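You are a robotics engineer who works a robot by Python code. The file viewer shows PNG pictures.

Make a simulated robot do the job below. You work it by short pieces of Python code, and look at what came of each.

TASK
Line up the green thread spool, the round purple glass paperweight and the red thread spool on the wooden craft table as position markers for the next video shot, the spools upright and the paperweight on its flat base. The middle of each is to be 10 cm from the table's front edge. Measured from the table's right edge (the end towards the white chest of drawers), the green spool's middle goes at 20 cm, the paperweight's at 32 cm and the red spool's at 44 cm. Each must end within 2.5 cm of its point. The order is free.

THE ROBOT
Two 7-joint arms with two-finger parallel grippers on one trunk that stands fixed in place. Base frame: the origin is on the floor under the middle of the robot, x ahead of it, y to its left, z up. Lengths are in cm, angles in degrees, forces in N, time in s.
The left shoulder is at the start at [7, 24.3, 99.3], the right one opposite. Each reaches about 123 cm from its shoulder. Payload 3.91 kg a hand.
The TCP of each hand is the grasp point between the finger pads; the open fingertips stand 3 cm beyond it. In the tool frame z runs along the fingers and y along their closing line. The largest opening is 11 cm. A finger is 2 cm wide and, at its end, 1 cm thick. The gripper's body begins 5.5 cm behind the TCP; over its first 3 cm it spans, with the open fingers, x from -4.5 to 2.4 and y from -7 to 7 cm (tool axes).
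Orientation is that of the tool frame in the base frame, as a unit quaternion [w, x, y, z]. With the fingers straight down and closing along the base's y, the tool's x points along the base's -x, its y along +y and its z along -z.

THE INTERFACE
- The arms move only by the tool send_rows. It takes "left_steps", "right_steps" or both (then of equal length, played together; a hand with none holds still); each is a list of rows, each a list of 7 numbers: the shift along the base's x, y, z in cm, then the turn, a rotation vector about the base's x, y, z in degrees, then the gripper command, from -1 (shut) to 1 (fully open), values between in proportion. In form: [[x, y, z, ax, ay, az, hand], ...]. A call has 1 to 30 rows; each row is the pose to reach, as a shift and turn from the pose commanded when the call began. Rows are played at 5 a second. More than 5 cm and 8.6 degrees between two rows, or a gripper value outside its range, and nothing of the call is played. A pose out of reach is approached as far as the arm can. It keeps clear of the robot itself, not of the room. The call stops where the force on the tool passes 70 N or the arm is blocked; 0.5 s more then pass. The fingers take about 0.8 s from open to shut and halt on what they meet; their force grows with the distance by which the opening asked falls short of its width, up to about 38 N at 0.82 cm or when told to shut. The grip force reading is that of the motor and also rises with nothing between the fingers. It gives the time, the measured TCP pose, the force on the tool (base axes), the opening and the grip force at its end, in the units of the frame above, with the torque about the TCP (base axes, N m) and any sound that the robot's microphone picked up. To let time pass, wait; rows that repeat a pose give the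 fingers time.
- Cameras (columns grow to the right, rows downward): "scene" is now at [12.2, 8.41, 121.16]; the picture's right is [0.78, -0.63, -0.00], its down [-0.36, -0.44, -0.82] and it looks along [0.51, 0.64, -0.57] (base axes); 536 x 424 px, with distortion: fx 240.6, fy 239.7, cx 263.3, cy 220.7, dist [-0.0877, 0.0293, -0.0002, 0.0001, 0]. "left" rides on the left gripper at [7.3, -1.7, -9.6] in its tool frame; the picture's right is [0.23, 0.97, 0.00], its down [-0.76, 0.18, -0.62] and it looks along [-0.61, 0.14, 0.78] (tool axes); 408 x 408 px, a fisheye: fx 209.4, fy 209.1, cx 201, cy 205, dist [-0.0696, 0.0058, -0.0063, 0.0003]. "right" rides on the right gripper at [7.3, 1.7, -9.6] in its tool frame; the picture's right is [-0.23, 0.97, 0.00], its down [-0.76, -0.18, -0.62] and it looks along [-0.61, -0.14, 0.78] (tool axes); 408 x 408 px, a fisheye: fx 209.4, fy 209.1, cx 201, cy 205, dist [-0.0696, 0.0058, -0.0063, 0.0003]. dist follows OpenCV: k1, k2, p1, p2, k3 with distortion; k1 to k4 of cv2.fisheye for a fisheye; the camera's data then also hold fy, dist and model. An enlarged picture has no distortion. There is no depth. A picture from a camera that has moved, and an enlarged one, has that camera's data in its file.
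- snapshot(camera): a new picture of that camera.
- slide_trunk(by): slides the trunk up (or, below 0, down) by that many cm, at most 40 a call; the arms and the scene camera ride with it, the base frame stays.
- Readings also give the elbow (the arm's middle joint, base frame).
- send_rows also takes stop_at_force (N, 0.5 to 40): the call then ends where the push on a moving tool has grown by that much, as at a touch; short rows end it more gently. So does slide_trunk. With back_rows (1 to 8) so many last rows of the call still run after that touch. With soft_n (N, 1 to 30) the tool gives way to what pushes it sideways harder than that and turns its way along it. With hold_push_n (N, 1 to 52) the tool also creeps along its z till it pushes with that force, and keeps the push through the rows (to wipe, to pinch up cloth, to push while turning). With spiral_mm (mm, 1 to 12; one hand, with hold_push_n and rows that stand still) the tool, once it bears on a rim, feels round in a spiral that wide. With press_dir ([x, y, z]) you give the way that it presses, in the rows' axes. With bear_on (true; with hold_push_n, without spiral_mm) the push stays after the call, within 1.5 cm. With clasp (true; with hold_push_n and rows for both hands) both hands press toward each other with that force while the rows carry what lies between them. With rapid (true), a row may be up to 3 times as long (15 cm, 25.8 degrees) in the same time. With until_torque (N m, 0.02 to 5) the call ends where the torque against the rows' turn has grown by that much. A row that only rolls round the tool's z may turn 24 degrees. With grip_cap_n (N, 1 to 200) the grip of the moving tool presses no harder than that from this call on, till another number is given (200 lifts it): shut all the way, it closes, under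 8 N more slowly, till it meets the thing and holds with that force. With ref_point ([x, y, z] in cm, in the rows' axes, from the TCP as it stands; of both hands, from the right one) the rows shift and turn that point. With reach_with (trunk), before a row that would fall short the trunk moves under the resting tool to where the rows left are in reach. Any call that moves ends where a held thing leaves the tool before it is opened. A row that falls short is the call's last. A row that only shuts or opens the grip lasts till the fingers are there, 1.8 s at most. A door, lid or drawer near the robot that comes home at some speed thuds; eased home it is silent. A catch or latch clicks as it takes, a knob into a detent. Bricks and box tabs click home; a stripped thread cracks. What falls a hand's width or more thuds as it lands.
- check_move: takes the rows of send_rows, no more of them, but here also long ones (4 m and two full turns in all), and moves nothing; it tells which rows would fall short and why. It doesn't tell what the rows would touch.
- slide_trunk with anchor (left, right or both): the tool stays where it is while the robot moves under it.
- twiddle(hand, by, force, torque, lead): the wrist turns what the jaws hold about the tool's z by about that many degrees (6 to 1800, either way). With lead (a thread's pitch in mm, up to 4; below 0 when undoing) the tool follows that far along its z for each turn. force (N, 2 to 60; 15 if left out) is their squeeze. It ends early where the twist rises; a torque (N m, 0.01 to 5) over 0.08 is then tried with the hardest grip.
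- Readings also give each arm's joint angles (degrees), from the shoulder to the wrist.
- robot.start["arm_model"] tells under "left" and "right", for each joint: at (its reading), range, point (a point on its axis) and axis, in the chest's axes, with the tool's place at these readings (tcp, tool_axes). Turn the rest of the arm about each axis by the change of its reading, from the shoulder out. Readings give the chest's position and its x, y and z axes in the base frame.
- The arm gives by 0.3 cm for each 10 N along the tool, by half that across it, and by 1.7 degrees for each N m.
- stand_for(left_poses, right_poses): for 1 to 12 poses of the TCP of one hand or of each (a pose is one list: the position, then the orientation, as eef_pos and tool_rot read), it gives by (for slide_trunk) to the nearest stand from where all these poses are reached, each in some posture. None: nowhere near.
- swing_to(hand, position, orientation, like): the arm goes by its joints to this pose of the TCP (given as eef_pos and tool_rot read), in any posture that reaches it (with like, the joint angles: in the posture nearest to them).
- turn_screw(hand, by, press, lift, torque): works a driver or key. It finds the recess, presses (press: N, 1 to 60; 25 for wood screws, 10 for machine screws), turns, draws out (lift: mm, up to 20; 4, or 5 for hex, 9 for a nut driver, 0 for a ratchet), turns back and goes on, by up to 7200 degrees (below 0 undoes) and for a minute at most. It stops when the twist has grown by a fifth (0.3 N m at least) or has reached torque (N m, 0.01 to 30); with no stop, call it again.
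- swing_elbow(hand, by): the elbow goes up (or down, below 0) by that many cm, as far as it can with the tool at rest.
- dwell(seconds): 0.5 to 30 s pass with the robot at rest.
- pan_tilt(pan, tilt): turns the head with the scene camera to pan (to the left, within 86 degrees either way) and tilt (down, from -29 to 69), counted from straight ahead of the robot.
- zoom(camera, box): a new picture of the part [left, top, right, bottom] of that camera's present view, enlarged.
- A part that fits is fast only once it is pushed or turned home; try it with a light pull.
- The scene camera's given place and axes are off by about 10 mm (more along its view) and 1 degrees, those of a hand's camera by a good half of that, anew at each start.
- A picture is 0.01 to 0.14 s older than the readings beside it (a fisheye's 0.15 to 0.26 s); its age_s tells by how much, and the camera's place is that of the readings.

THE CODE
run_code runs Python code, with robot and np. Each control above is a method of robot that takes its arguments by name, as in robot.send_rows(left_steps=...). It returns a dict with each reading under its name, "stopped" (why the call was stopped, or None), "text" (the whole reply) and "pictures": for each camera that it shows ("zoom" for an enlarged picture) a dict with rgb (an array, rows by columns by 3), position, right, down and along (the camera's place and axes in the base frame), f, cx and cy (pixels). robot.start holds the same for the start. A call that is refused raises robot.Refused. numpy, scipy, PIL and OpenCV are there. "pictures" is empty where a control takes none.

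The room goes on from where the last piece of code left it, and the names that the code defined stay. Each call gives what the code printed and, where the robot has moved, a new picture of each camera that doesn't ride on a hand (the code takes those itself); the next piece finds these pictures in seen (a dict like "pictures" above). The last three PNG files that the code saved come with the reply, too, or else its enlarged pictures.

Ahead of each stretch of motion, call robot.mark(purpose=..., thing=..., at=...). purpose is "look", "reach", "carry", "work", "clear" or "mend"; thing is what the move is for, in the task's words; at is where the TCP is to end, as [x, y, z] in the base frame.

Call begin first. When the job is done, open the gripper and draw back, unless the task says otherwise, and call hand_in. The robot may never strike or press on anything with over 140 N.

Request:
begin()

```text
The code runs in /workdir/runs/start0.
time_s: 0.0
left_eef_pos: [47.4, 72.76, 99.9]
left_tool_rot: [0.0, 0.0, 1.0, -0.001]
left_wrist_force: [-0.7, -0.4, -0.2]
left_moment: [0.0, 0.01, 0.01]
left_finger_gap: 10.99
left_gripper_force: 0.1
left_joint angles: [-66.1, 80.4, 92.8, 110.5, 95.6, -115.7, 12.1]
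left_elbow: [1.76, 78.2, 97.39]
right_eef_pos: [69.71, 3.15, 97.13]
right_tool_rot: [0.0, 0.0, 1.0, -0.001]
right_wrist_force: [-0.3, 0.5, 0.3]
right_moment: [0.05, -0.02, 0.0]
right_finger_gap: 11.0
right_gripper_force: 0.1
right_joint angles: [83.5, 21.7, -62.8, 104.3, 89.7, -115.3, 81.0]
right_elbow: [58.18, -41.7, 95.41]
trunk travel left (down, up): [-43.8, 50.2]
chest position: [0.69, 0.39, 99.2]
chest axes: [[1.0, -0.0002, -0.0072], [0.0002, 1.0, -0.0044], [0.0072, 0.0044, 1.0]]
head pan, tilt: [51.3, 34.0]
at 0 s; pictures: scene
```

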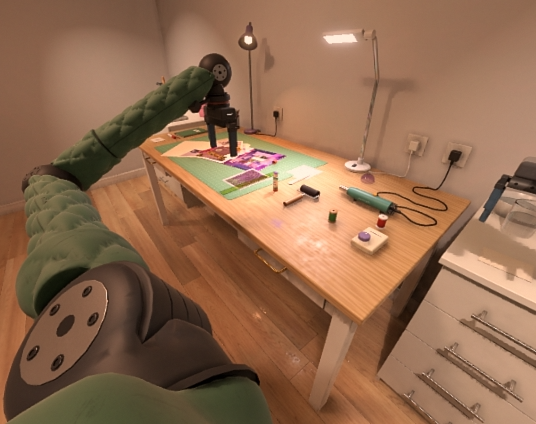

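```python
from PIL import Image
import cv2
print(robot.start.keys())
p=robot.start['pictures']['scene']
print({k:v for k,v in p.items() if k!='rgb'})
z=robot.zoom(camera='scene',box=[300,150,440,280])
print({k:v for k,v in z['pictures']['zoom'].items() if k!='rgb'}, z['pictures']['zoom']['rgb'].shape)
Image.fromarray(z['pictures']['zoom']['rgb']).save('z1.png')
Image.fromarray(p['rgb']).resize((1340,1060),Image.LANCZOS).save('s.png')
l=robot.snapshot(camera='left')['pictures']['left'];r=robot.snapshot(camera='right')['pictures']['right']
Image.fromarray(np.hstack([l['rgb'],r['rgb']])).resize((1632,816),Image.LANCZOS).save('h.png')
```

```text
dict_keys(['stopped', 'text', 'time_s', 'left_eef_pos', 'left_tool_rot', 'left_wrist_force', 'left_moment', 'left_finger_gap', 'left_gripper_force', 'left_joint angles', 'left_elbow', 'right_eef_pos', 'right_tool_rot', 'right_wrist_force', 'right_moment', 'right_finger_gap', 'right_gripper_force', 'right_joint angles', 'right_elbow', 'trunk travel left (down, up)', 'chest position', 'chest axes', 'head pan, tilt', 'pictures', 'arm_model'])
{'position': array([ 12.2 ,   8.41, 121.16]), 'right': array([ 0.7799, -0.626 , -0.0029]), 'down': array([-0.3562, -0.4399, -0.8244]), 'along': array([ 0.5148,  0.6439, -0.566 ]), 'f': 240.6, 'cx': 263.3, 'cy': 220.7, 'fy': 239.7, 'dist': array([-0.0877,  0.0293, -0.0002,  0.0001,  0.    ]), 'model': 'radial', 'age_s': 0.036}
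{'position': array([ 12.2 ,   8.41, 121.16]), 'right': array([ 0.7799, -0.626 , -0.0029]), 'down': array([-0.3562, -0.4399, -0.8244]), 'along': array([ 0.5148,  0.6439, -0.566 ]), 'f': 741.0, 'cx': -74.1, 'cy': 228.9, 'age_s': 0.036} (421, 536, 3)
at 0 s; pictures: z1.png, s.png, h.png
```

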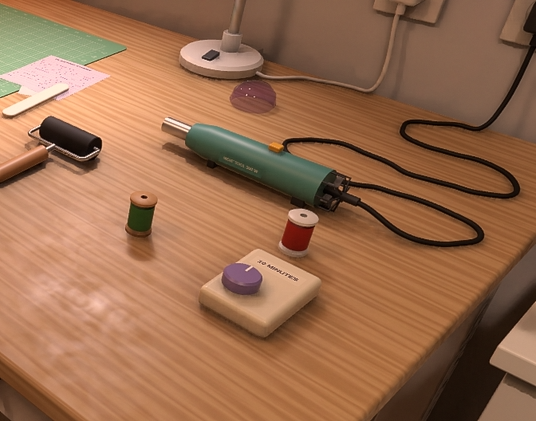

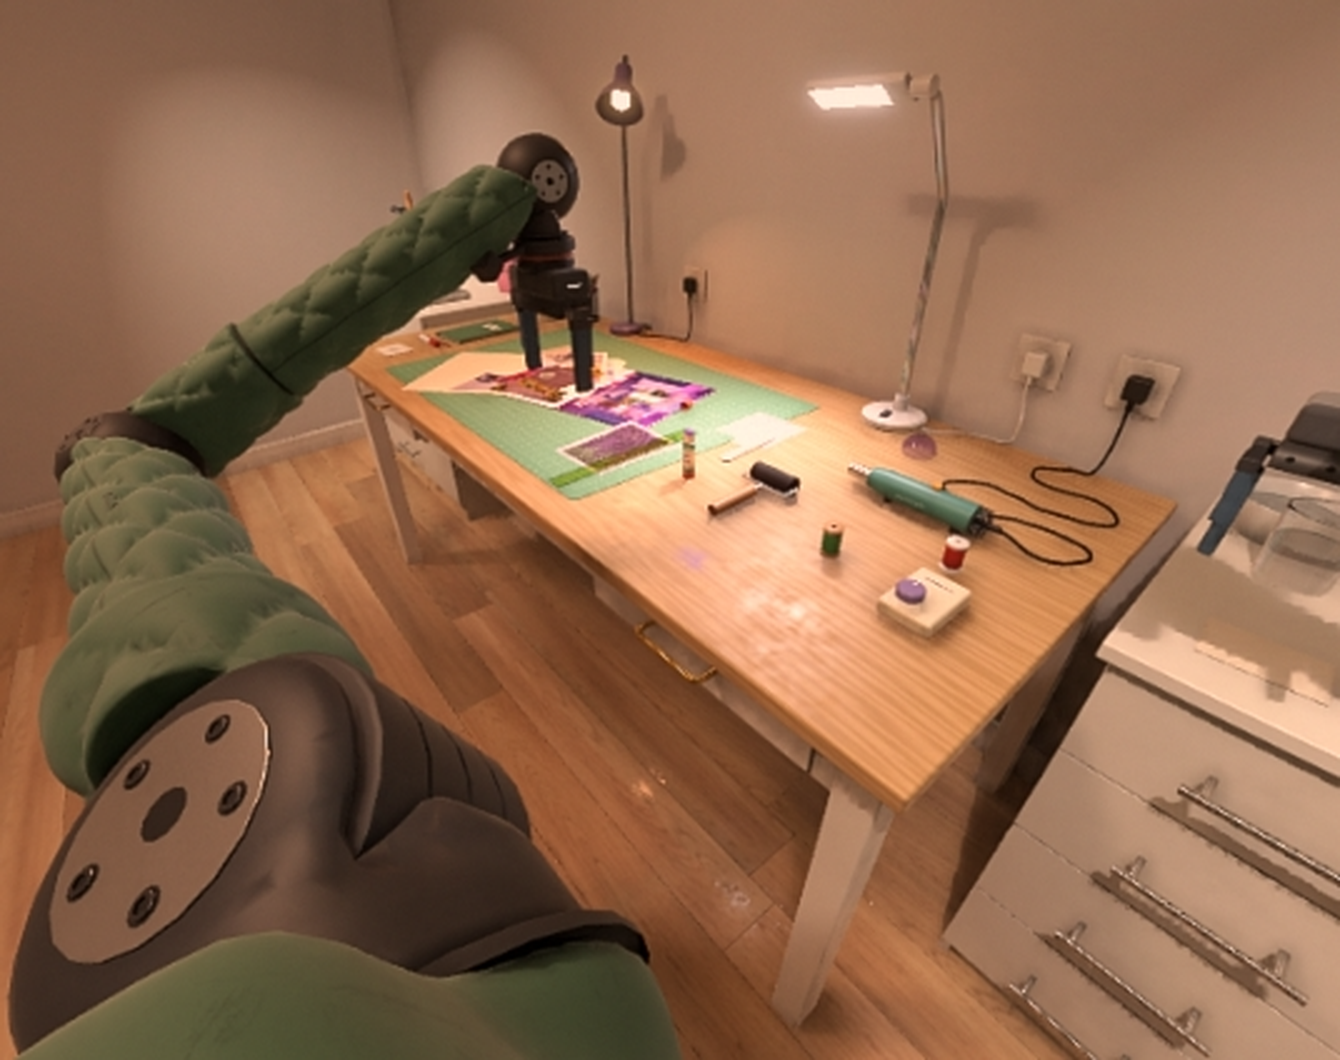

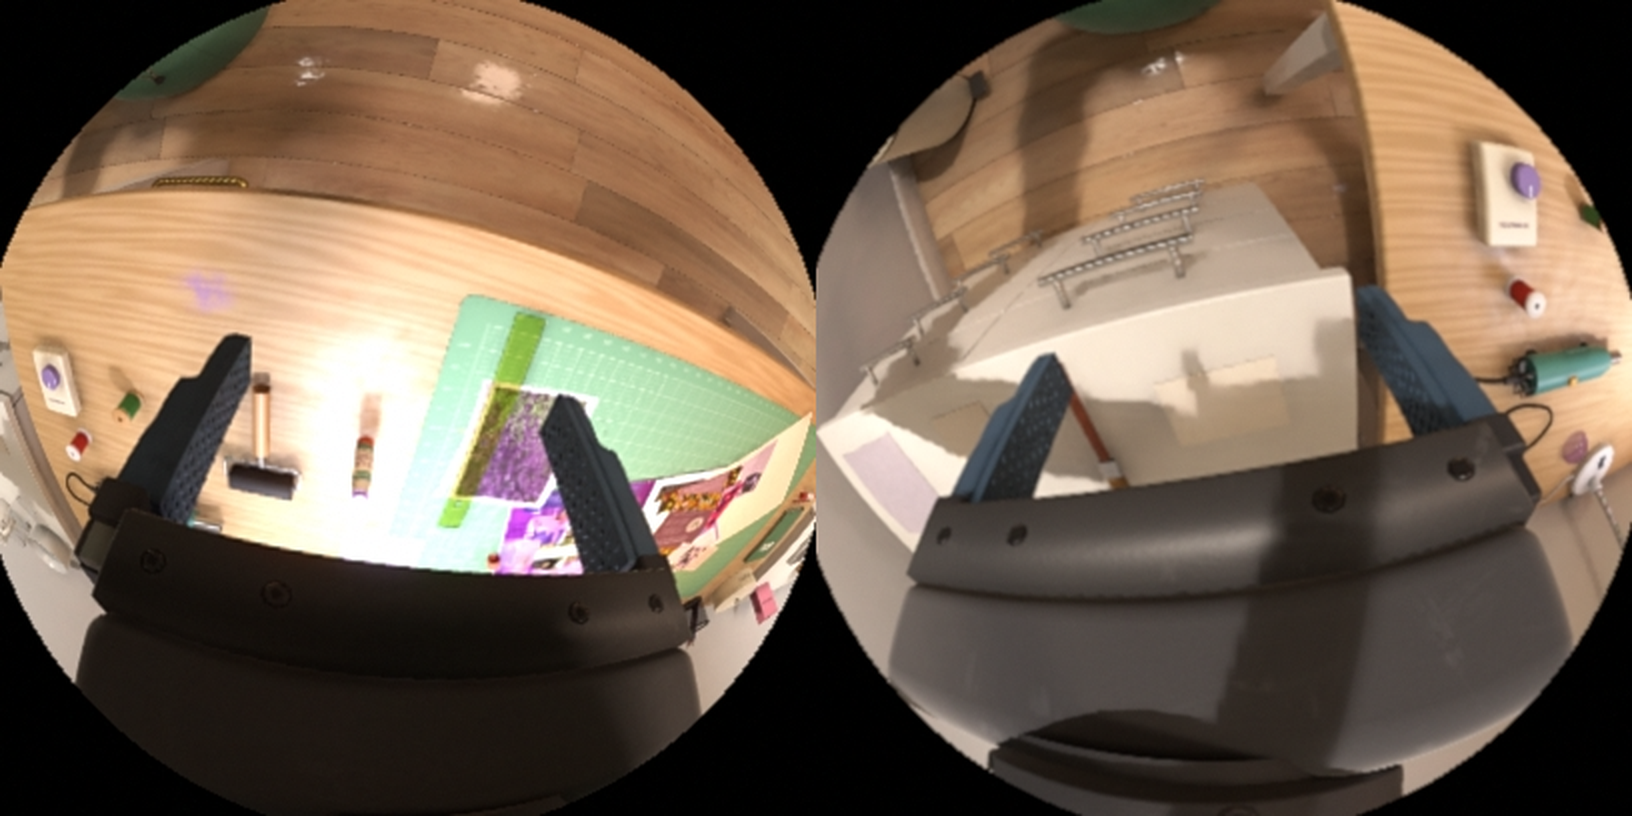

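```python
from scipy.spatial.transform import Rotation as R
def ray(p,u,v):
    fx=p['f'];fy=p.get('fy',fx)
    K=np.array([[fx,0,p['cx']],[0,fy,p['cy']],[0,0,1.]])
    pt=np.array([[[u,v]]],float)
    m=p.get('model')
    if m is None: x,y=(u-p['cx'])/fx,(v-p['cy'])/fy
    elif m=='radial': x,y=cv2.undistortPointsIter(pt,K,np.array(p['dist'],float),None,None,(3,100,1e-9))[0,0]
    else: x,y=cv2.fisheye.undistortPoints(pt,K,np.array(p['dist'],float)[:4])[0,0]
    d=x*np.array(p['right'])+y*np.array(p['down'])+np.array(p['along'])
    return np.array(p['position'],float),d/np.linalg.norm(d)
def onz(p,u,v,z):
    o,d=ray(p,u,v);return o+d*(z-o[2])/d[2]
def proj(p,X):
    X=np.atleast_2d(np.array(X,float))-np.array(p['position'])
    c=np.stack([X@np.array(p['right']),X@np.array(p['down']),X@np.array(p['along'])],1)
    fx=p['f'];fy=p.get('fy',fx)
    K=np.array([[fx,0,p['cx']],[0,fy,p['cy']],[0,0,1.]])
    m=p.get('model')
    if m is None: return np.stack([c[:,0]/c[:,2]*fx+p['cx'],c[:,1]/c[:,2]*fy+p['cy']],1)
    if m=='radial': return cv2.projectPoints(c,np.zeros(3),np.zeros(3),K,np.array(p['dist'],float))[0][:,0]
    return cv2.fisheye.projectPoints(c[:,None],np.zeros(3),np.zeros(3),K,np.array(p['dist'],float)[:4])[0][:,0]
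def tri(rs):
    A=np.zeros((3,3));b=np.zeros(3)
    for o,d in rs:
        M=np.eye(3)-np.outer(d,d);A+=M;b+=M@o
    X=np.linalg.solve(A,b)
    return X,[round(float(np.linalg.norm(np.cross(X-o,d))),2) for o,d in rs]
def info(p): return {k:v for k,v in p.items() if k!='rgb'}
def zoom(cam,box,name=None):
    q=robot.zoom(camera=cam,box=box)['pictures']['zoom']
    if name: Image.fromarray(q['rgb']).save(name)
    return q
np.set_printoptions(precision=2,suppress=True)
S0=p;L0=l;R0=r;Z1=z['pictures']['zoom']
print(info(l));print(info(r))
ZL=zoom('left',[5,160,85,240],'zl.png');print(info(ZL),ZL['rgb'].shape)
ZR=zoom('right',[315,60,408,170],'zr.png');print(info(ZR),ZR['rgb'].shape)
ZR2=zoom('right',[335,160,408,260],'zr2.png');print(info(ZR2),ZR2['rgb'].shape)
```

```text
{'position': array([ 40.26,  71.17, 109.37]), 'right': array([-0.23,  0.97, -0.  ]), 'down': array([0.76, 0.18, 0.62]), 'along': array([ 0.61,  0.14, -0.78]), 'f': 209.4, 'cx': 201.0, 'cy': 205.0, 'fy': 209.1, 'dist': array([-0.07,  0.01, -0.01,  0.  ]), 'model': 'fisheye', 'age_s': 0.186}
{'position': array([ 62.46,   5.  , 106.69]), 'right': array([ 0.23,  0.97, -0.  ]), 'down': array([ 0.76, -0.18,  0.62]), 'along': array([ 0.61, -0.14, -0.78]), 'f': 209.4, 'cx': 201.0, 'cy': 205.0, 'fy': 209.1, 'dist': array([-0.07,  0.01, -0.01,  0.  ]), 'model': 'fisheye', 'age_s': 0.185}
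{'position': array([ 40.26,  71.17, 109.37]), 'right': array([-0.23,  0.97, -0.  ]), 'down': array([0.76, 0.18, 0.62]), 'along': array([ 0.61,  0.14, -0.78]), 'f': 399.2, 'cx': 661.7, 'cy': 221.9, 'age_s': 0.186} (408, 408, 3)
{'position': array([ 62.46,   5.  , 106.69]), 'right': array([ 0.23,  0.97, -0.  ]), 'down': array([ 0.76, -0.18,  0.62]), 'along': array([ 0.61, -0.14, -0.78]), 'f': 209.2, 'cx': -40.7, 'cy': 448.3, 'age_s': 0.185} (408, 408, 3)
{'position': array([ 62.46,   5.  , 106.69]), 'right': array([ 0.23,  0.97, -0.  ]), 'down': array([ 0.76, -0.18,  0.62]), 'along': array([ 0.61, -0.14, -0.78]), 'f': 158.6, 'cx': 67.6, 'cy': 67.6, 'age_s': 0.185} (408, 408, 3)
at 0 s; pictures: zl.png, zr.png, zr2.png
```

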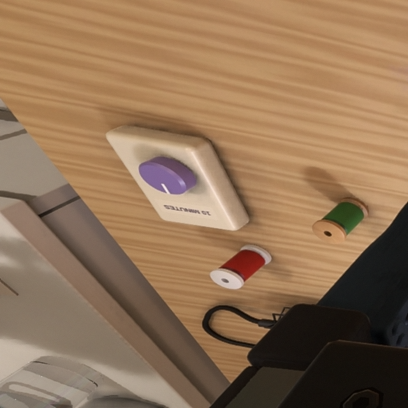

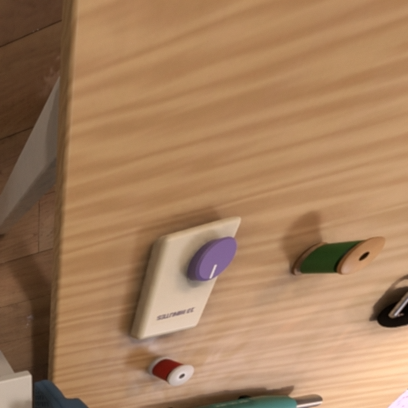

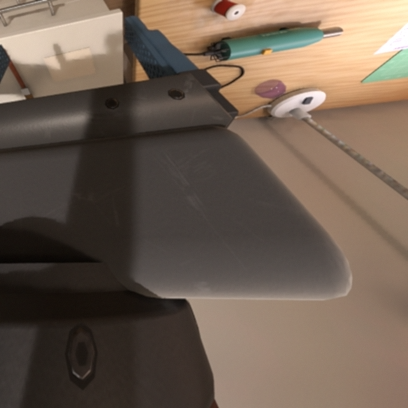

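```python
g=tri([ray(Z1,143.5,197.5),ray(ZL,328,234),ray(ZR,364,256)]);print('green top',g)
rr=tri([ray(Z1,302.5,215.5),ray(ZL,225,280.5),ray(ZR,181.5,376)]);print('red top',rr)
print('knob',tri([ray(Z1,248.5,268.5),ray(ZL,165,188),ray(ZR,214,270)]))
print('pw',tri([ray(Z1,253,97),ray(ZR2,270,89)]))
ZC=zoom('scene',[320,270,410,345],'zc.png');print(info(ZC))
ZD=zoom('scene',[320,195,400,255],'zd.png');print(info(ZD))
ZE=zoom('scene',[335,145,400,195],'ze.png');print(info(ZE))
```

```text
green top (array([70.7 , 45.21, 79.56]), [0.55, 1.11, 1.6])
red top (array([80.15, 32.85, 79.54]), [0.7, 1.13, 1.78])
knob (array([68.77, 31.74, 79.06]), [0.67, 1.13, 1.7])
pw (array([108.26,  54.5 ,  76.06]), [1.3, 1.3])
{'position': array([ 12.2 ,   8.41, 121.16]), 'right': array([ 0.78, -0.63, -0.  ]), 'down': array([-0.36, -0.44, -0.82]), 'along': array([ 0.51,  0.64, -0.57]), 'f': 1249.2, 'cx': -280.4, 'cy': -259.5, 'age_s': 0.036}
{'position': array([ 12.2 ,   8.41, 121.16]), 'right': array([ 0.78, -0.63, -0.  ]), 'down': array([-0.36, -0.44, -0.82]), 'along': array([ 0.51,  0.64, -0.57]), 'f': 1542.0, 'cx': -365.3, 'cy': 181.6, 'age_s': 0.036}
{'position': array([ 12.2 ,   8.41, 121.16]), 'right': array([ 0.78, -0.63, -0.  ]), 'down': array([-0.36, -0.44, -0.82]), 'along': array([ 0.51,  0.64, -0.57]), 'f': 1865.2, 'cx': -560.5, 'cy': 616.0, 'age_s': 0.036}
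at 0 s; pictures: zc.png, zd.png, ze.png
```

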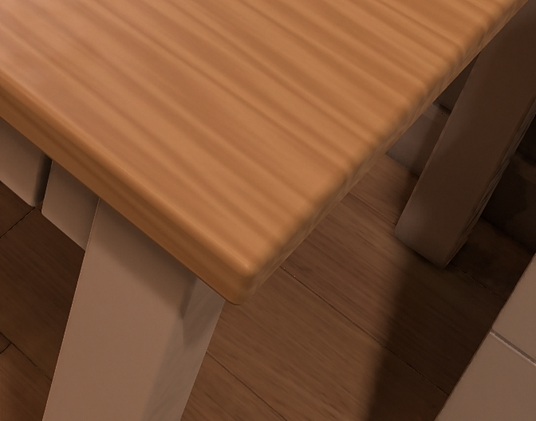

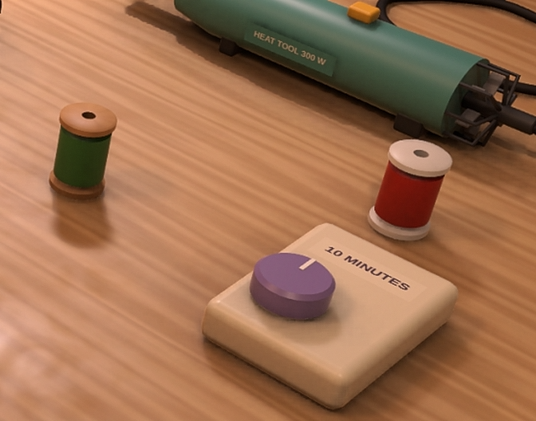

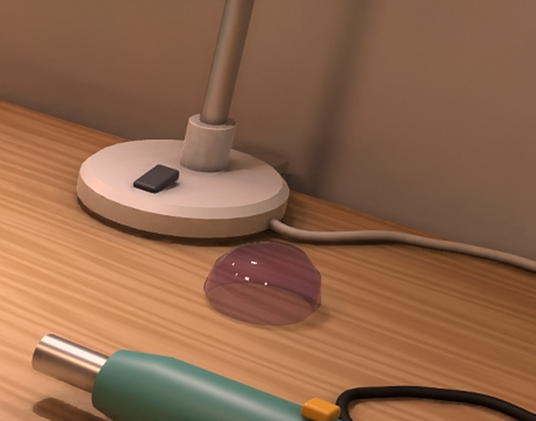

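```python
import pprint
pprint.pprint(robot.start['arm_model'])
for zt in (74,75,76):
    print(zt,'corner',onz(ZC,245,280,zt),'front',onz(ZC,0,80,zt),'right',onz(ZC,520,0,zt),'far r',onz(S0,1175/2.5,503/2.5,zt),'far front',onz(S0,352/2.5,367/2.5,zt))
    print('  green base',onz(ZD,77,183,zt),'red base',onz(ZD,399,224,zt),'pw',onz(ZE,262,298,zt),onz(ZE,204,290,zt),onz(ZE,321,305,zt),'lamp',onz(ZE,183,205,zt))
ZF=zoom('scene',[300,10,440,190],'zf.png');print(info(ZF))
ZG=zoom('scene',[180,50,280,170],'zg.png');print(info(ZG))
ZH=zoom('scene',[446,140,536,260],'zh.png');print(info(ZH))
```

```text
{'left': {'at': [-66.07, 80.42, 92.78, 110.52, 95.6, -115.69, 12.05],
          'axis': [[0.0, -1.0, -0.0044],
                   [0.4122, 0.004, -0.9111],
                   [0.1516, -0.9863, 0.0643],
                   [0.4552, 0.012, -0.8903],
                   [-0.8748, 0.192, -0.4447],
                   [-0.2092, -0.9778, -0.0105],
                   [-0.0144, -0.0077, 0.9999]],
          'point': [[6.28, 15.15, 0.19],
                    [6.28, 23.82, 0.22],
                    [3.82, 39.82, -0.82],
                    [1.34, 77.77, -1.58],
                    [15.93, 78.34, 5.89],
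                    [45.62, 71.83, 20.99],
                    [45.7, 71.87, 15.49]],
          'range': [[-66.0, 170.0],
                    [-23.0, 147.0],
                    [-147.0, 147.0],
                    [2.0, 144.0],
                    [-164.0, 164.0],
                    [-115.0, 115.0],
                    [-172.0, 172.0]],
          'slides': [False, False, False, False, False, False, False],
          'tcp': [45.9, 71.97, 1.99],
          'tool_axes': [[-0.9999, 0.0006, -0.0144],
                        [0.0004, 1.0, 0.0077],
                        [0.0144, 0.0077, -0.9999]]},
 'right': {'at': [83.53, 21.7, -62.78, 104.29, 89.71, -115.26, 80.99],
           'axis': [[0.0, -1.0, -0.0044],
                    [-0.1055, 0.0043, -0.9944],
                    [0.924, -0.3692, -0.0997],
                    [-0.0743, -0.4289, 0.9003],
                    [0.1355, 0.8901, 0.4352],
                    [0.9876, -0.1565, 0.0126],
                    [0.0139, 0.0073, -0.9999]],
           'point': [[6.28, -16.02, 0.05],
                     [6.28, -24.68, 0.01],
                     [21.27, -30.67, -1.61],
                     [57.64, -41.59, -3.81],
                     [63.47, -27.95, 3.18],
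                     [68.07, 2.27, 17.95],
                     [68.15, 2.31, 12.45]],
           'range': [[-66.0, 170.0],
                     [-23.0, 147.0],
                     [-147.0, 147.0],
                     [2.0, 144.0],
                     [-164.0, 164.0],
                     [-115.0, 115.0],
                     [-172.0, 172.0]],
           'slides': [False, False, False, False, False, False, False],
           'tcp': [68.34, 2.41, -1.05],
           'tool_axes': [[-0.9999, -0.0001, -0.0139],
                         [-0.0002, 1.0, 0.0073],
                         [0.0139, 0.0073, -0.9999]]}}
74 corner [47.39 18.15 74.  ] front [47.57 31.3  74.  ] right [72.21 18.07 74.  ] far r [130.79  19.22  74.  ] far front [ 46.3  181.53  74.  ]
  green base [73.54 46.96 74.  ] red base [83.45 34.11 74.  ] pw [113.81  57.35  74.  ] [112.15  60.15  74.  ] [115.62  54.64  74.  ] lamp [122.81  68.51  74.  ]
75 corner [46.65 17.94 75.  ] front [46.82 30.82 75.  ] right [70.94 17.87 75.  ] far r [128.27  18.99  75.  ] far front [ 45.57 177.86  75.  ]
  green base [72.23 46.14 75.  ] red base [81.94 33.56 75.  ] pw [111.66  56.31  75.  ] [110.03  59.05  75.  ] [113.43  53.66  75.  ] lamp [120.47  67.24  75.  ]
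76 corner [45.9  17.73 76.  ] front [46.07 30.33 76.  ] right [69.67 17.66 76.  ] far r [125.76  18.76  76.  ] far front [ 44.85 174.19  76.  ]
  green base [70.93 45.32 76.  ] red base [80.43 33.02 76.  ] pw [109.5   55.28  76.  ] [107.91  57.96  76.  ] [111.23  52.68  76.  ] lamp [118.12  65.96  76.  ]
{'position': array([ 12.2 ,   8.41, 121.16]), 'right': array([ 0.78, -0.63, -0.  ]), 'down': array([-0.36, -0.44, -0.82]), 'along': array([ 0.51,  0.64, -0.57]), 'f': 518.9, 'cx': 24.4, 'cy': 487.6, 'age_s': 0.036}
{'position': array([ 12.2 ,   8.41, 121.16]), 'right': array([ 0.78, -0.63, -0.  ]), 'down': array([-0.36, -0.44, -0.82]), 'along': array([ 0.51,  0.64, -0.57]), 'f': 788.2, 'cx': 382.6, 'cy': 588.5, 'age_s': 0.036}
{'position': array([ 12.2 ,   8.41, 121.16]), 'right': array([ 0.78, -0.63, -0.  ]), 'down': array([-0.36, -0.44, -0.82]), 'along': array([ 0.51,  0.64, -0.57]), 'f': 786.0, 'cx': -452.3, 'cy': 282.8, 'age_s': 0.036}
at 0 s; pictures: zf.png, zg.png, zh.png
```

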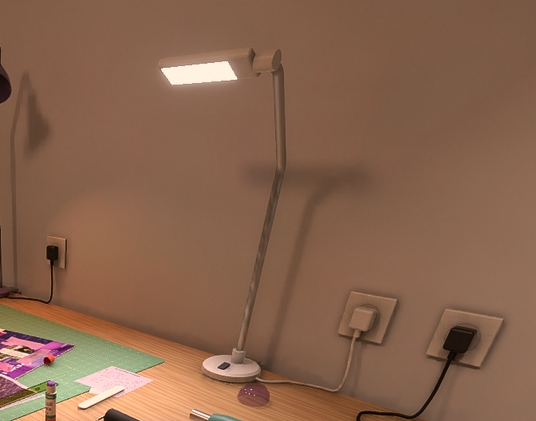

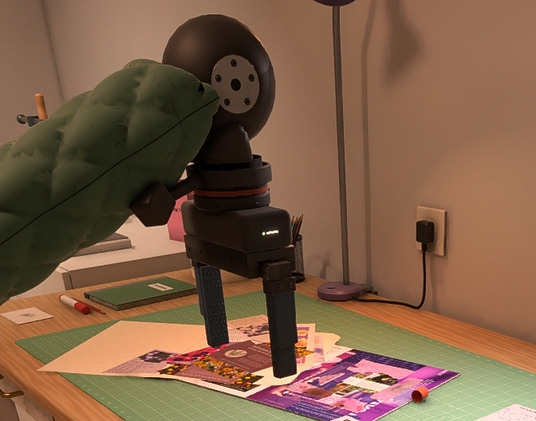

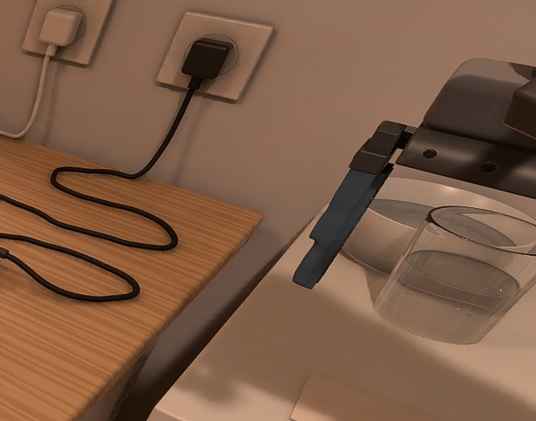

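```python
def toolR(q): return R.from_quat([q[1],q[2],q[3],q[0]]).as_matrix()
def toq(M):
    q=R.from_matrix(M).as_quat();return [float(q[3]),float(q[0]),float(q[1]),float(q[2])]
def topdown(p,z,x0=35,x1=135,y0=5,y1=95,s=8,grid=True):
    xs=x1-np.arange(int((x1-x0)*s))/s; ys=y1-np.arange(int((y1-y0)*s))/s
    X,Y=np.meshgrid(xs,ys,indexing='ij')
    P=np.stack([X.ravel(),Y.ravel(),np.full(X.size,z)],1)
    uv=proj(p,P)
    bad=((P-p['position'])@p['along'])<=0.5
    uv[bad]=-10
    uv=uv.reshape(X.shape+(2,)).astype(np.float32)
    im=cv2.remap(p['rgb'],uv[...,0],uv[...,1],cv2.INTER_CUBIC).copy()
    if grid:
        for x in range(int(np.ceil(x0/10))*10,int(x1),10):
            v=int((x1-x)*s);cv2.line(im,(0,v),(im.shape[1],v),(0,255,255),1);cv2.putText(im,str(x),(2,v-2),0,0.45,(255,255,255),1)
        for y in range(int(np.ceil(y0/10))*10,int(y1),10):
            u=int((y1-y)*s);cv2.line(im,(u,0),(u,im.shape[0]),(0,255,255),1);cv2.putText(im,str(y),(u+2,12),0,0.45,(255,255,255),1)
    return im
Image.fromarray(np.hstack([topdown(q,75,s=6) for q in (S0,L0,R0)])).save('td.png')
st=robot.start
ZG2=zoom('scene',[195,110,255,165])
im=cv2.resize(ZG2['rgb'],None,fx=2,fy=2,interpolation=cv2.INTER_CUBIC)
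T=np.array(st['left_eef_pos']);M=toolR(st['left_tool_rot'])
for x in(-1,1):
  for y in (-6.5,-5.5,5.5,6.5):
    u,v=proj(ZG2,T+M@[x,y,3])[0]*2;cv2.circle(im,(int(u),int(v)),3,(0,255,0),-1)
Image.fromarray(im).save('a.png')
ZL2=zoom('left',[80,130,320,300]);print(info(ZL2))
im=cv2.resize(ZL2['rgb'],None,fx=3,fy=3,interpolation=cv2.INTER_CUBIC)
for x in(-1,1):
  for y in (-6.5,-5.5,5.5,6.5):
    u,v=proj(ZL2,T+M@[x,y,3])[0]*3+1;cv2.circle(im,(int(u),int(v)),3,(255,0,0),-1)
Image.fromarray(im).save('b.png')
print(T,st['left_tool_rot'],M.T@(L0['position']-T))
```

```text
{'position': array([ 40.26,  71.17, 109.37]), 'right': array([-0.23,  0.97, -0.  ]), 'down': array([0.76, 0.18, 0.62]), 'along': array([ 0.61,  0.14, -0.78]), 'f': 273.1, 'cx': 206.3, 'cy': 183.8, 'age_s': 0.186}
[47.4  72.76 99.9 ] [0.0, 0.0, 1.0, -0.001] [ 7.14 -1.61 -9.47]
at 0 s; pictures: td.png, a.png, b.png
```

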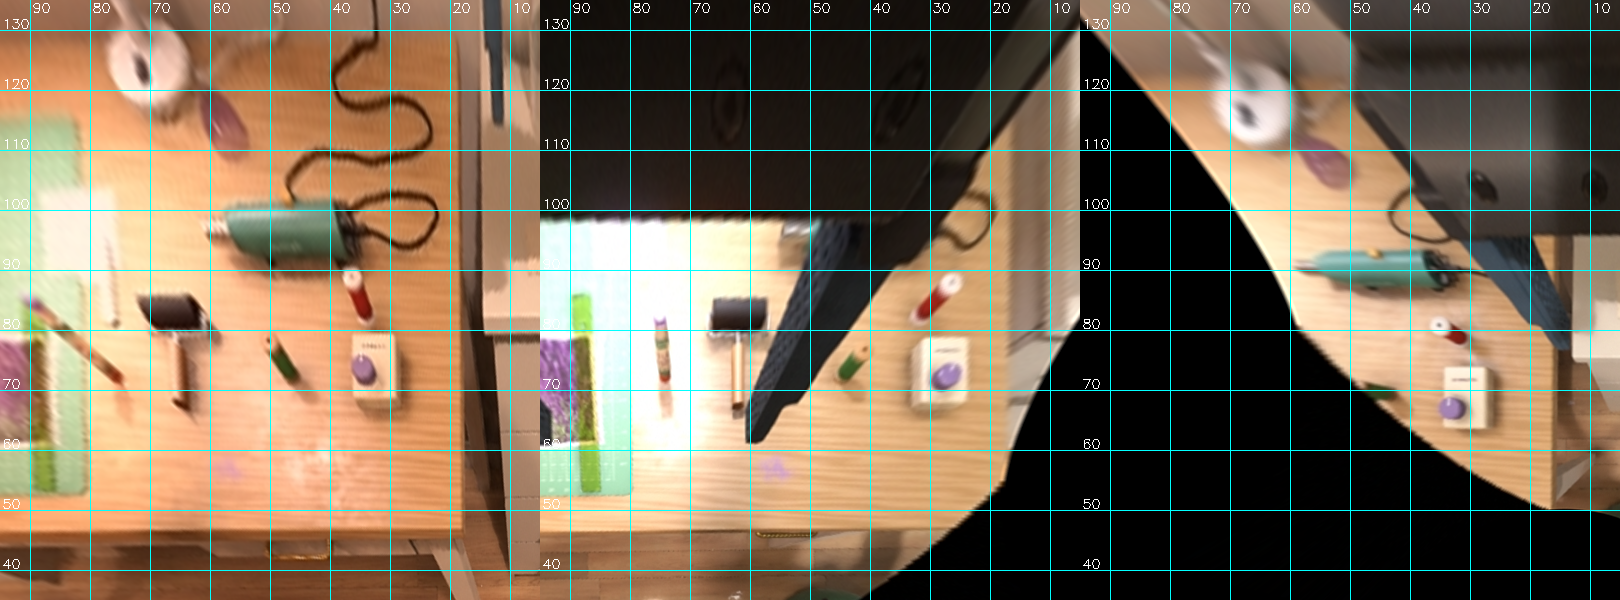

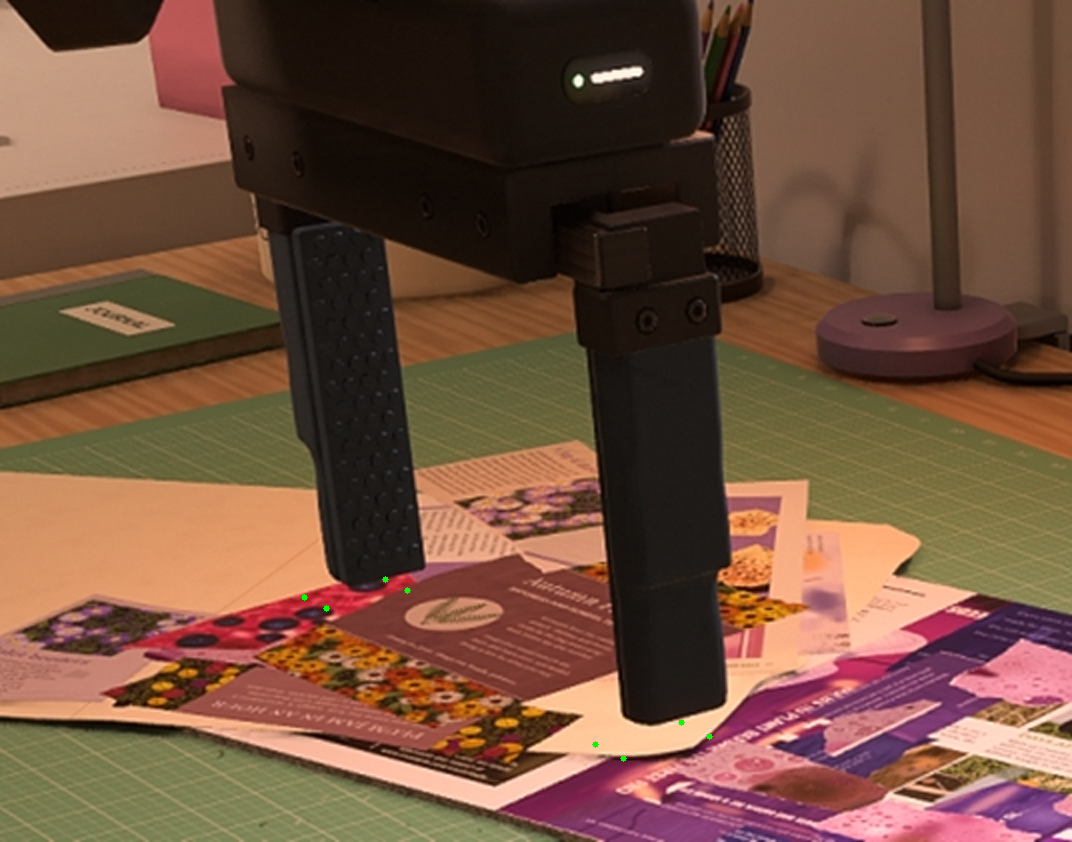

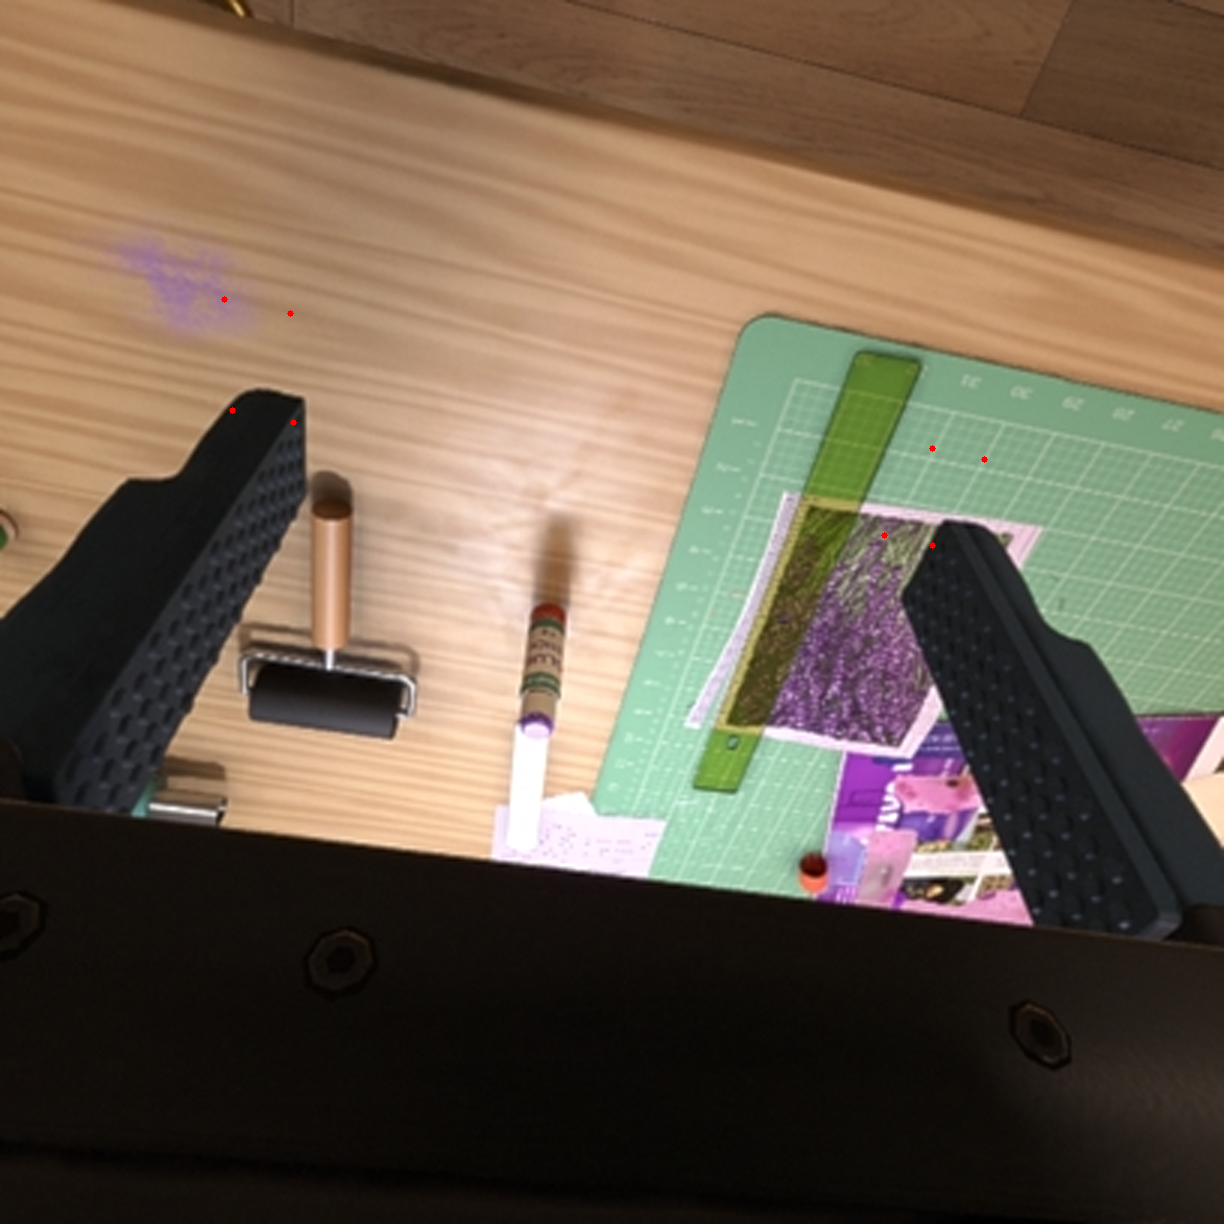

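```python
np.set_printoptions(precision=3,suppress=True)
DOWN=np.array([[-1,0,0],[0,1,0],[0,0,-1.]])
def ori(yaw=0,tilt=0): # tilt: fingers lean forward (away from robot)
    return R.from_euler('z',yaw,degrees=True).as_matrix()@R.from_euler('y',-tilt,degrees=True).as_matrix()@DOWN
cmd={'p':np.array(st['left_eef_pos'],float),'M':toolR(st['left_tool_rot']),'g':1.0}
def gcmd(gap): return gap/5.5-1
def row(p,M,g): return [float(v) for v in list(np.array(p)-cmd['p'])+list(R.from_matrix(M@cmd['M'].T).as_rotvec(degrees=True))+[g]]
for name,seq in {'green':[([71,44.5,89],ori()),([71,44.5,78.5],ori()),([56,37.5,82],ori()),([56,37.5,78.5],ori()),([56,37.5,88],ori()),([81,32,88],ori()),([81,32,78.5],ori()),([81,32,88],ori()),([56,61.5,84],ori()),([56,61.5,78.5],ori())]}.items():
    print(name,robot.check_move(left_steps=[row(a,b,0.3) for a,b in seq])['text'])
for t in (0,10,15,20,25,30):
    print(t,robot.check_move(left_steps=[row([104,54,90],ori(10,t),1),row([110,55,78],ori(10,t),1)])['text'])
    print('   ',robot.stand_for(left_poses=[[110,55,78]+toq(ori(10,t))])['text'])
print(M.T@L0['right'],M.T@L0['down'],M.T@L0['along'])
```

```text
green every row is in reach
0 left hand would fall short: row 1, 2 (row 1: joint 1, 2 at its end (1 is at the shoulder); short by 3.5 cm and 1.0 degrees; no clear posture reaches the last pose from here; with reach_with the robot looks for a place from which the rows are in reach)
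    by: None
10 left hand would fall short: row 2 (row 2: joint 1, 2 at its end (1 is at the shoulder); short by 13.4 cm and 0.0 degrees; another posture of the arm reaches the last pose; with reach_with the robot looks for a place from which the rows are in reach)
    by: None
15 left hand would fall short: row 2 (row 2: joint 1, 2 at its end (1 is at the shoulder); short by 10.7 cm and 0.0 degrees; another posture of the arm reaches the last pose; with reach_with the robot looks for a place from which the rows are in reach)
    by: None
20 left hand would fall short: row 2 (row 2: joint 1, 2 at its end (1 is at the shoulder); short by 8.5 cm and 0.0 degrees; another posture of the arm reaches the last pose; with reach_with the robot looks for a place from which the rows are in reach)
    by: None
25 left hand would fall short: row 2 (row 2: joint 1, 2 at its end (1 is at the shoulder); short by 6.6 cm and 0.0 degrees; another posture of the arm reaches the last pose; with reach_with the robot looks for a place from which the rows are in reach)
    by: None
30 left hand would fall short: row 2 (row 2: joint 1, 2 at its end (1 is at the shoulder); short by 5.0 cm and 0.0 degrees; another posture of the arm reaches the last pose; with reach_with the robot looks for a place from which the rows are in reach)
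    by: 0.0
[ 0.225  0.974 -0.001] [-0.762  0.175 -0.623] [-0.607  0.141  0.782]
at 0 s; pictures: scene
```

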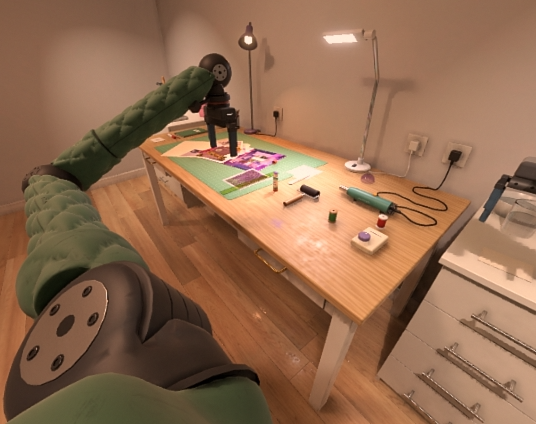

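```python
from scipy.optimize import least_squares
am=st['arm_model']['left'];q0=np.array(am['at']);AX=np.array(am['axis']);AX/=np.linalg.norm(AX,axis=1)[:,None];PT=np.array(am['point']);RG=np.array(am['range'])
CH=np.array(st['chest position']);CA=np.array(st['chest axes']).T
def fk(q,CH=CH):
    Rr=np.eye(3);t=np.zeros(3);pts=[]
    for i in range(7):
        pts.append(Rr@PT[i]+t)
        Ri=R.from_rotvec(AX[i]*np.radians(q[i]-q0[i])).as_matrix()
        t=t+Rr@(PT[i]-Ri@PT[i]);Rr=Rr@Ri
    p=Rr@np.array(am['tcp'])+t;Mx=Rr@np.array(am['tool_axes']).T
    return CH+CA@p,CA@Mx,np.array([CH+CA@x for x in pts])
print(fk(q0))
def ik(p,Mx,qs,ez=None,CH=CH):
    def f(q):
        a,b,c=fk(q,CH)
        e=list(a-p)+list(R.from_matrix(b@Mx.T).as_rotvec(degrees=True)*0.5)+list((q-qs)*0.0005)
        if ez is not None: e.append((c[3][2]-ez)*0.05)
        return e
    s=least_squares(f,np.clip(qs,RG[:,0]+.1,RG[:,1]-.1),bounds=(RG[:,0],RG[:,1]))
    return s.x,np.linalg.norm(s.fun[:6])
np.set_printoptions(precision=1,suppress=True,linewidth=160)
qs=np.array([90,55,-80,90,90,-95,0.])
for ez in (97,104,110):
    q,e=ik([70,44.5,89],ori(),qs,ez);print(ez,q,e,fk(q)[2][3])
    for s in np.linspace(0,1,9):
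        a,b,c=fk(q0+(q-q0)*s);print('   ',a,np.degrees(np.arccos(-b[2,2])).round(1),c[3])
for t in (20,25,28,30,35,40):
    q,e=ik([110,55,78],ori(16,t),np.array([90,30,-80,30,90,-65,0.]),100);print(t,q,round(e,2),fk(q)[2][3],fk(q)[2][5],robot.stand_for(left_poses=[[110,55,78]+toq(ori(16,t))])['text'])
```

```text
(array([ 46.619,  72.36 , 100.543]), array([[-1.   ,  0.001,  0.007],
       [ 0.001,  1.   ,  0.003],
       [-0.007,  0.003, -1.   ]]), array([[  6.974,  15.54 ,  99.278],
       [  6.976,  24.21 ,  99.27 ],
       [  4.512,  40.206,  98.177],
       [  2.034,  78.153,  97.268],
       [ 16.678,  78.753, 104.631],
       [ 46.475,  72.303, 119.545],
       [ 46.516,  72.319, 114.045]]))
97 [  81.3   68.   -69.6  108.6   90.8 -102.7   40.1] 2.8583209292885296e-05 [30.4 73.1 97. ]
code7:27: RuntimeWarning: invalid value encountered in arccos
  a,b,c=fk(q0+(q-q0)*s);print('   ',a,np.degrees(np.arccos(-b[2,2])).round(1),c[3])
    [ 46.6  72.4 100.5] nan [ 2.  78.2 97.3]
    [47.8 72.  96.2] 3.6 [ 2.6 78.  93.8]
    [50.1 70.2 92. ] 7.3 [ 4.6 77.6 90.3]
    [53.6 66.9 88.6] 10.4 [ 8.  77.1 87.5]
    [57.6 62.3 86.4] 12.2 [12.5 76.5 85.9]
    [61.7 57.  85.5] 12.2 [17.6 75.7 85.9]
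    [65.2 51.7 85.9] 10.1 [22.8 74.8 87.8]
    [68.1 47.3 87.1] 5.9 [27.2 73.9 91.6]
    [70.  44.5 89. ] nan [30.4 73.1 97. ]
104 [102.9  69.  -96.1 108.6  96.3 -94.1  39.6] 2.9774886246237543e-05 [ 29.3  73.4 104. ]
    [ 46.6  72.4 100.5] nan [ 2.  78.2 97.3]
    [48.5 71.4 95.5] 4.9 [ 3.  78.  93.4]
    [51.7 68.5 91. ] 9.6 [ 5.7 77.6 89.9]
    [55.8 64.  87.6] 13.2 [ 9.9 77.  87.5]
    [60.2 58.3 85.7] 15.0 [15.1 76.3 86.8]
    [64.1 52.4 85.3] 14.4 [20.4 75.5 88.3]
    [67.1 47.4 85.9] 11.5 [25.2 74.7 91.9]
    [69.  44.5 87.2] 6.4 [28.4 74.  97.3]
    [70.  44.5 89. ] nan [ 29.3  73.4 104. ]
110 [ 120.3   67.  -117.7  108.6  101.   -86.9   38.5] 4.3867697989910714e-05 [ 28.7  72.7 110. ]
    [ 46.6  72.4 100.5] nan [ 2.  78.2 97.3]
    [48.9 70.9 94.8] 6.2 [ 3.2 77.9 93. ]
    [52.7 67.1 89.7] 12.1 [ 6.4 77.5 89.1]
    [57.5 61.3 86.2] 16.5 [11.4 76.8 86.8]
    [62.2 54.2 84.6] 18.4 [17.5 75.9 86.8]
    [66.  47.5 84.6] 17.3 [23.4 74.9 89.5]
    [68.5 42.8 85.5] 13.3 [27.9 74.  94.8]
    [69.8 41.6 86.9] 7.1 [ 29.9  73.2 102. ]
    [70.  44.5 89. ] nan [ 28.7  72.7 110. ]
20 [  91.8   33.9 -102.4   36.6   93.4  -65.6   19.8] 0.0 [ 53.9  51.4 100. ] [103.7  53.2  95.9] by: None
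25 [  91.8   36.8 -101.8   42.7   88.8  -60.7   24.4] 0.0 [ 52.5  53.7 100. ] [102.3  52.8  95.2] by: None
28 [  91.9   38.3 -101.9   45.8   86.2  -57.9   27.1] 0.0 [ 51.7  54.9 100. ] [101.4  52.5  94.8] by: 0.0
30 [  91.9   39.2 -102.1   47.7   84.4  -56.    29. ] 0.0 [ 51.2  55.5 100. ] [100.9  52.4  94.5] by: 0.0
35 [  92.    41.1 -102.8   51.9   79.5  -51.3   33.8] 0.0 [ 50.1  57.  100. ] [99.5 52.  93.6] by: 0.0
40 [  92.2   42.7 -103.8   55.4   74.1  -46.9   39.2] 0.0 [ 49.2  58.2 100. ] [98.3 51.6 92.6] by: 0.0
at 0 s; pictures: scene
```

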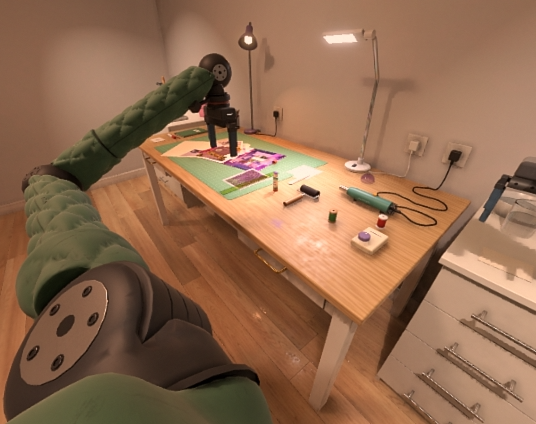

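```python
np.set_printoptions(precision=2,suppress=True,linewidth=160)
tgt=np.array([70.5,44.5,91.]);q,e=ik(tgt,ori(),qs,102);print(q,e)
print(min(fk(q0+(q-q0)*s)[0][2] for s in np.linspace(0,1,21)))
robot.mark(purpose='reach',thing='green thread spool',at=[70.5,44.5,79])
res=robot.swing_to(hand='left',position=[float(v) for v in tgt],orientation=toq(ori()),like=[float(v) for v in q])
print(res['text'])
cmd['p']=tgt.copy();cmd['M']=ori()
views=[{'T':np.array(st['left_eef_pos']),'M':toolR(st['left_tool_rot']),'p':L0,'gap':10.99}]
def snap(res,name='l.png'):
    p=robot.snapshot(camera='left')['pictures']['left']
    views.append({'T':np.array(res['left_eef_pos']),'M':toolR(res['left_tool_rot']),'p':p,'gap':res['left_finger_gap']})
    if name: Image.fromarray(p['rgb']).resize((1020,1020),Image.LANCZOS).save(name)
    return p
L1=snap(res)
Image.fromarray(np.hstack([topdown(q,75,x1=105,s=8) for q in (L0,L1)])).save('td.png')
```

```text
[ 95.96  68.37 -85.55 107.54  95.16 -98.83  39.67] 2.725874890005134e-05
86.24727026533672
time_s: 11.6
left_eef_pos: [70.45, 44.54, 91.08]
left_tool_rot: [-0.001, 0.001, 1.0, -0.001]
left_wrist_force: [0.4, -0.7, -0.3]
left_moment: [0.02, 0.01, 0.02]
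left_finger_gap: 10.99
left_gripper_force: 0.0
left_joint angles: [93.8, 68.8, -81.6, 108.9, 94.8, -100.5, 40.6]
left_elbow: [29.92, 73.35, 101.46]
right_eef_pos: [69.69, 3.17, 97.13]
right_tool_rot: [-0.001, 0.0, 1.0, -0.001]
right_wrist_force: [-0.1, -0.3, 0.5]
right_moment: [0.02, -0.02, 0.02]
right_finger_gap: 11.0
right_gripper_force: 0.1
right_joint angles: [83.7, 21.6, -62.8, 104.5, 89.9, -115.4, 81.4]
right_elbow: [58.58, -41.11, 94.9]
trunk travel left (down, up): [-43.8, 50.2]
chest position: [0.99, 0.27, 99.2]
chest axes: [[1.0, 0.0, -0.0094], [0.0, 1.0, -0.0032], [0.0094, 0.0032, 1.0]]
head pan, tilt: [51.3, 34.0]
at 12 s; pictures: scene, l.png, td.png
```

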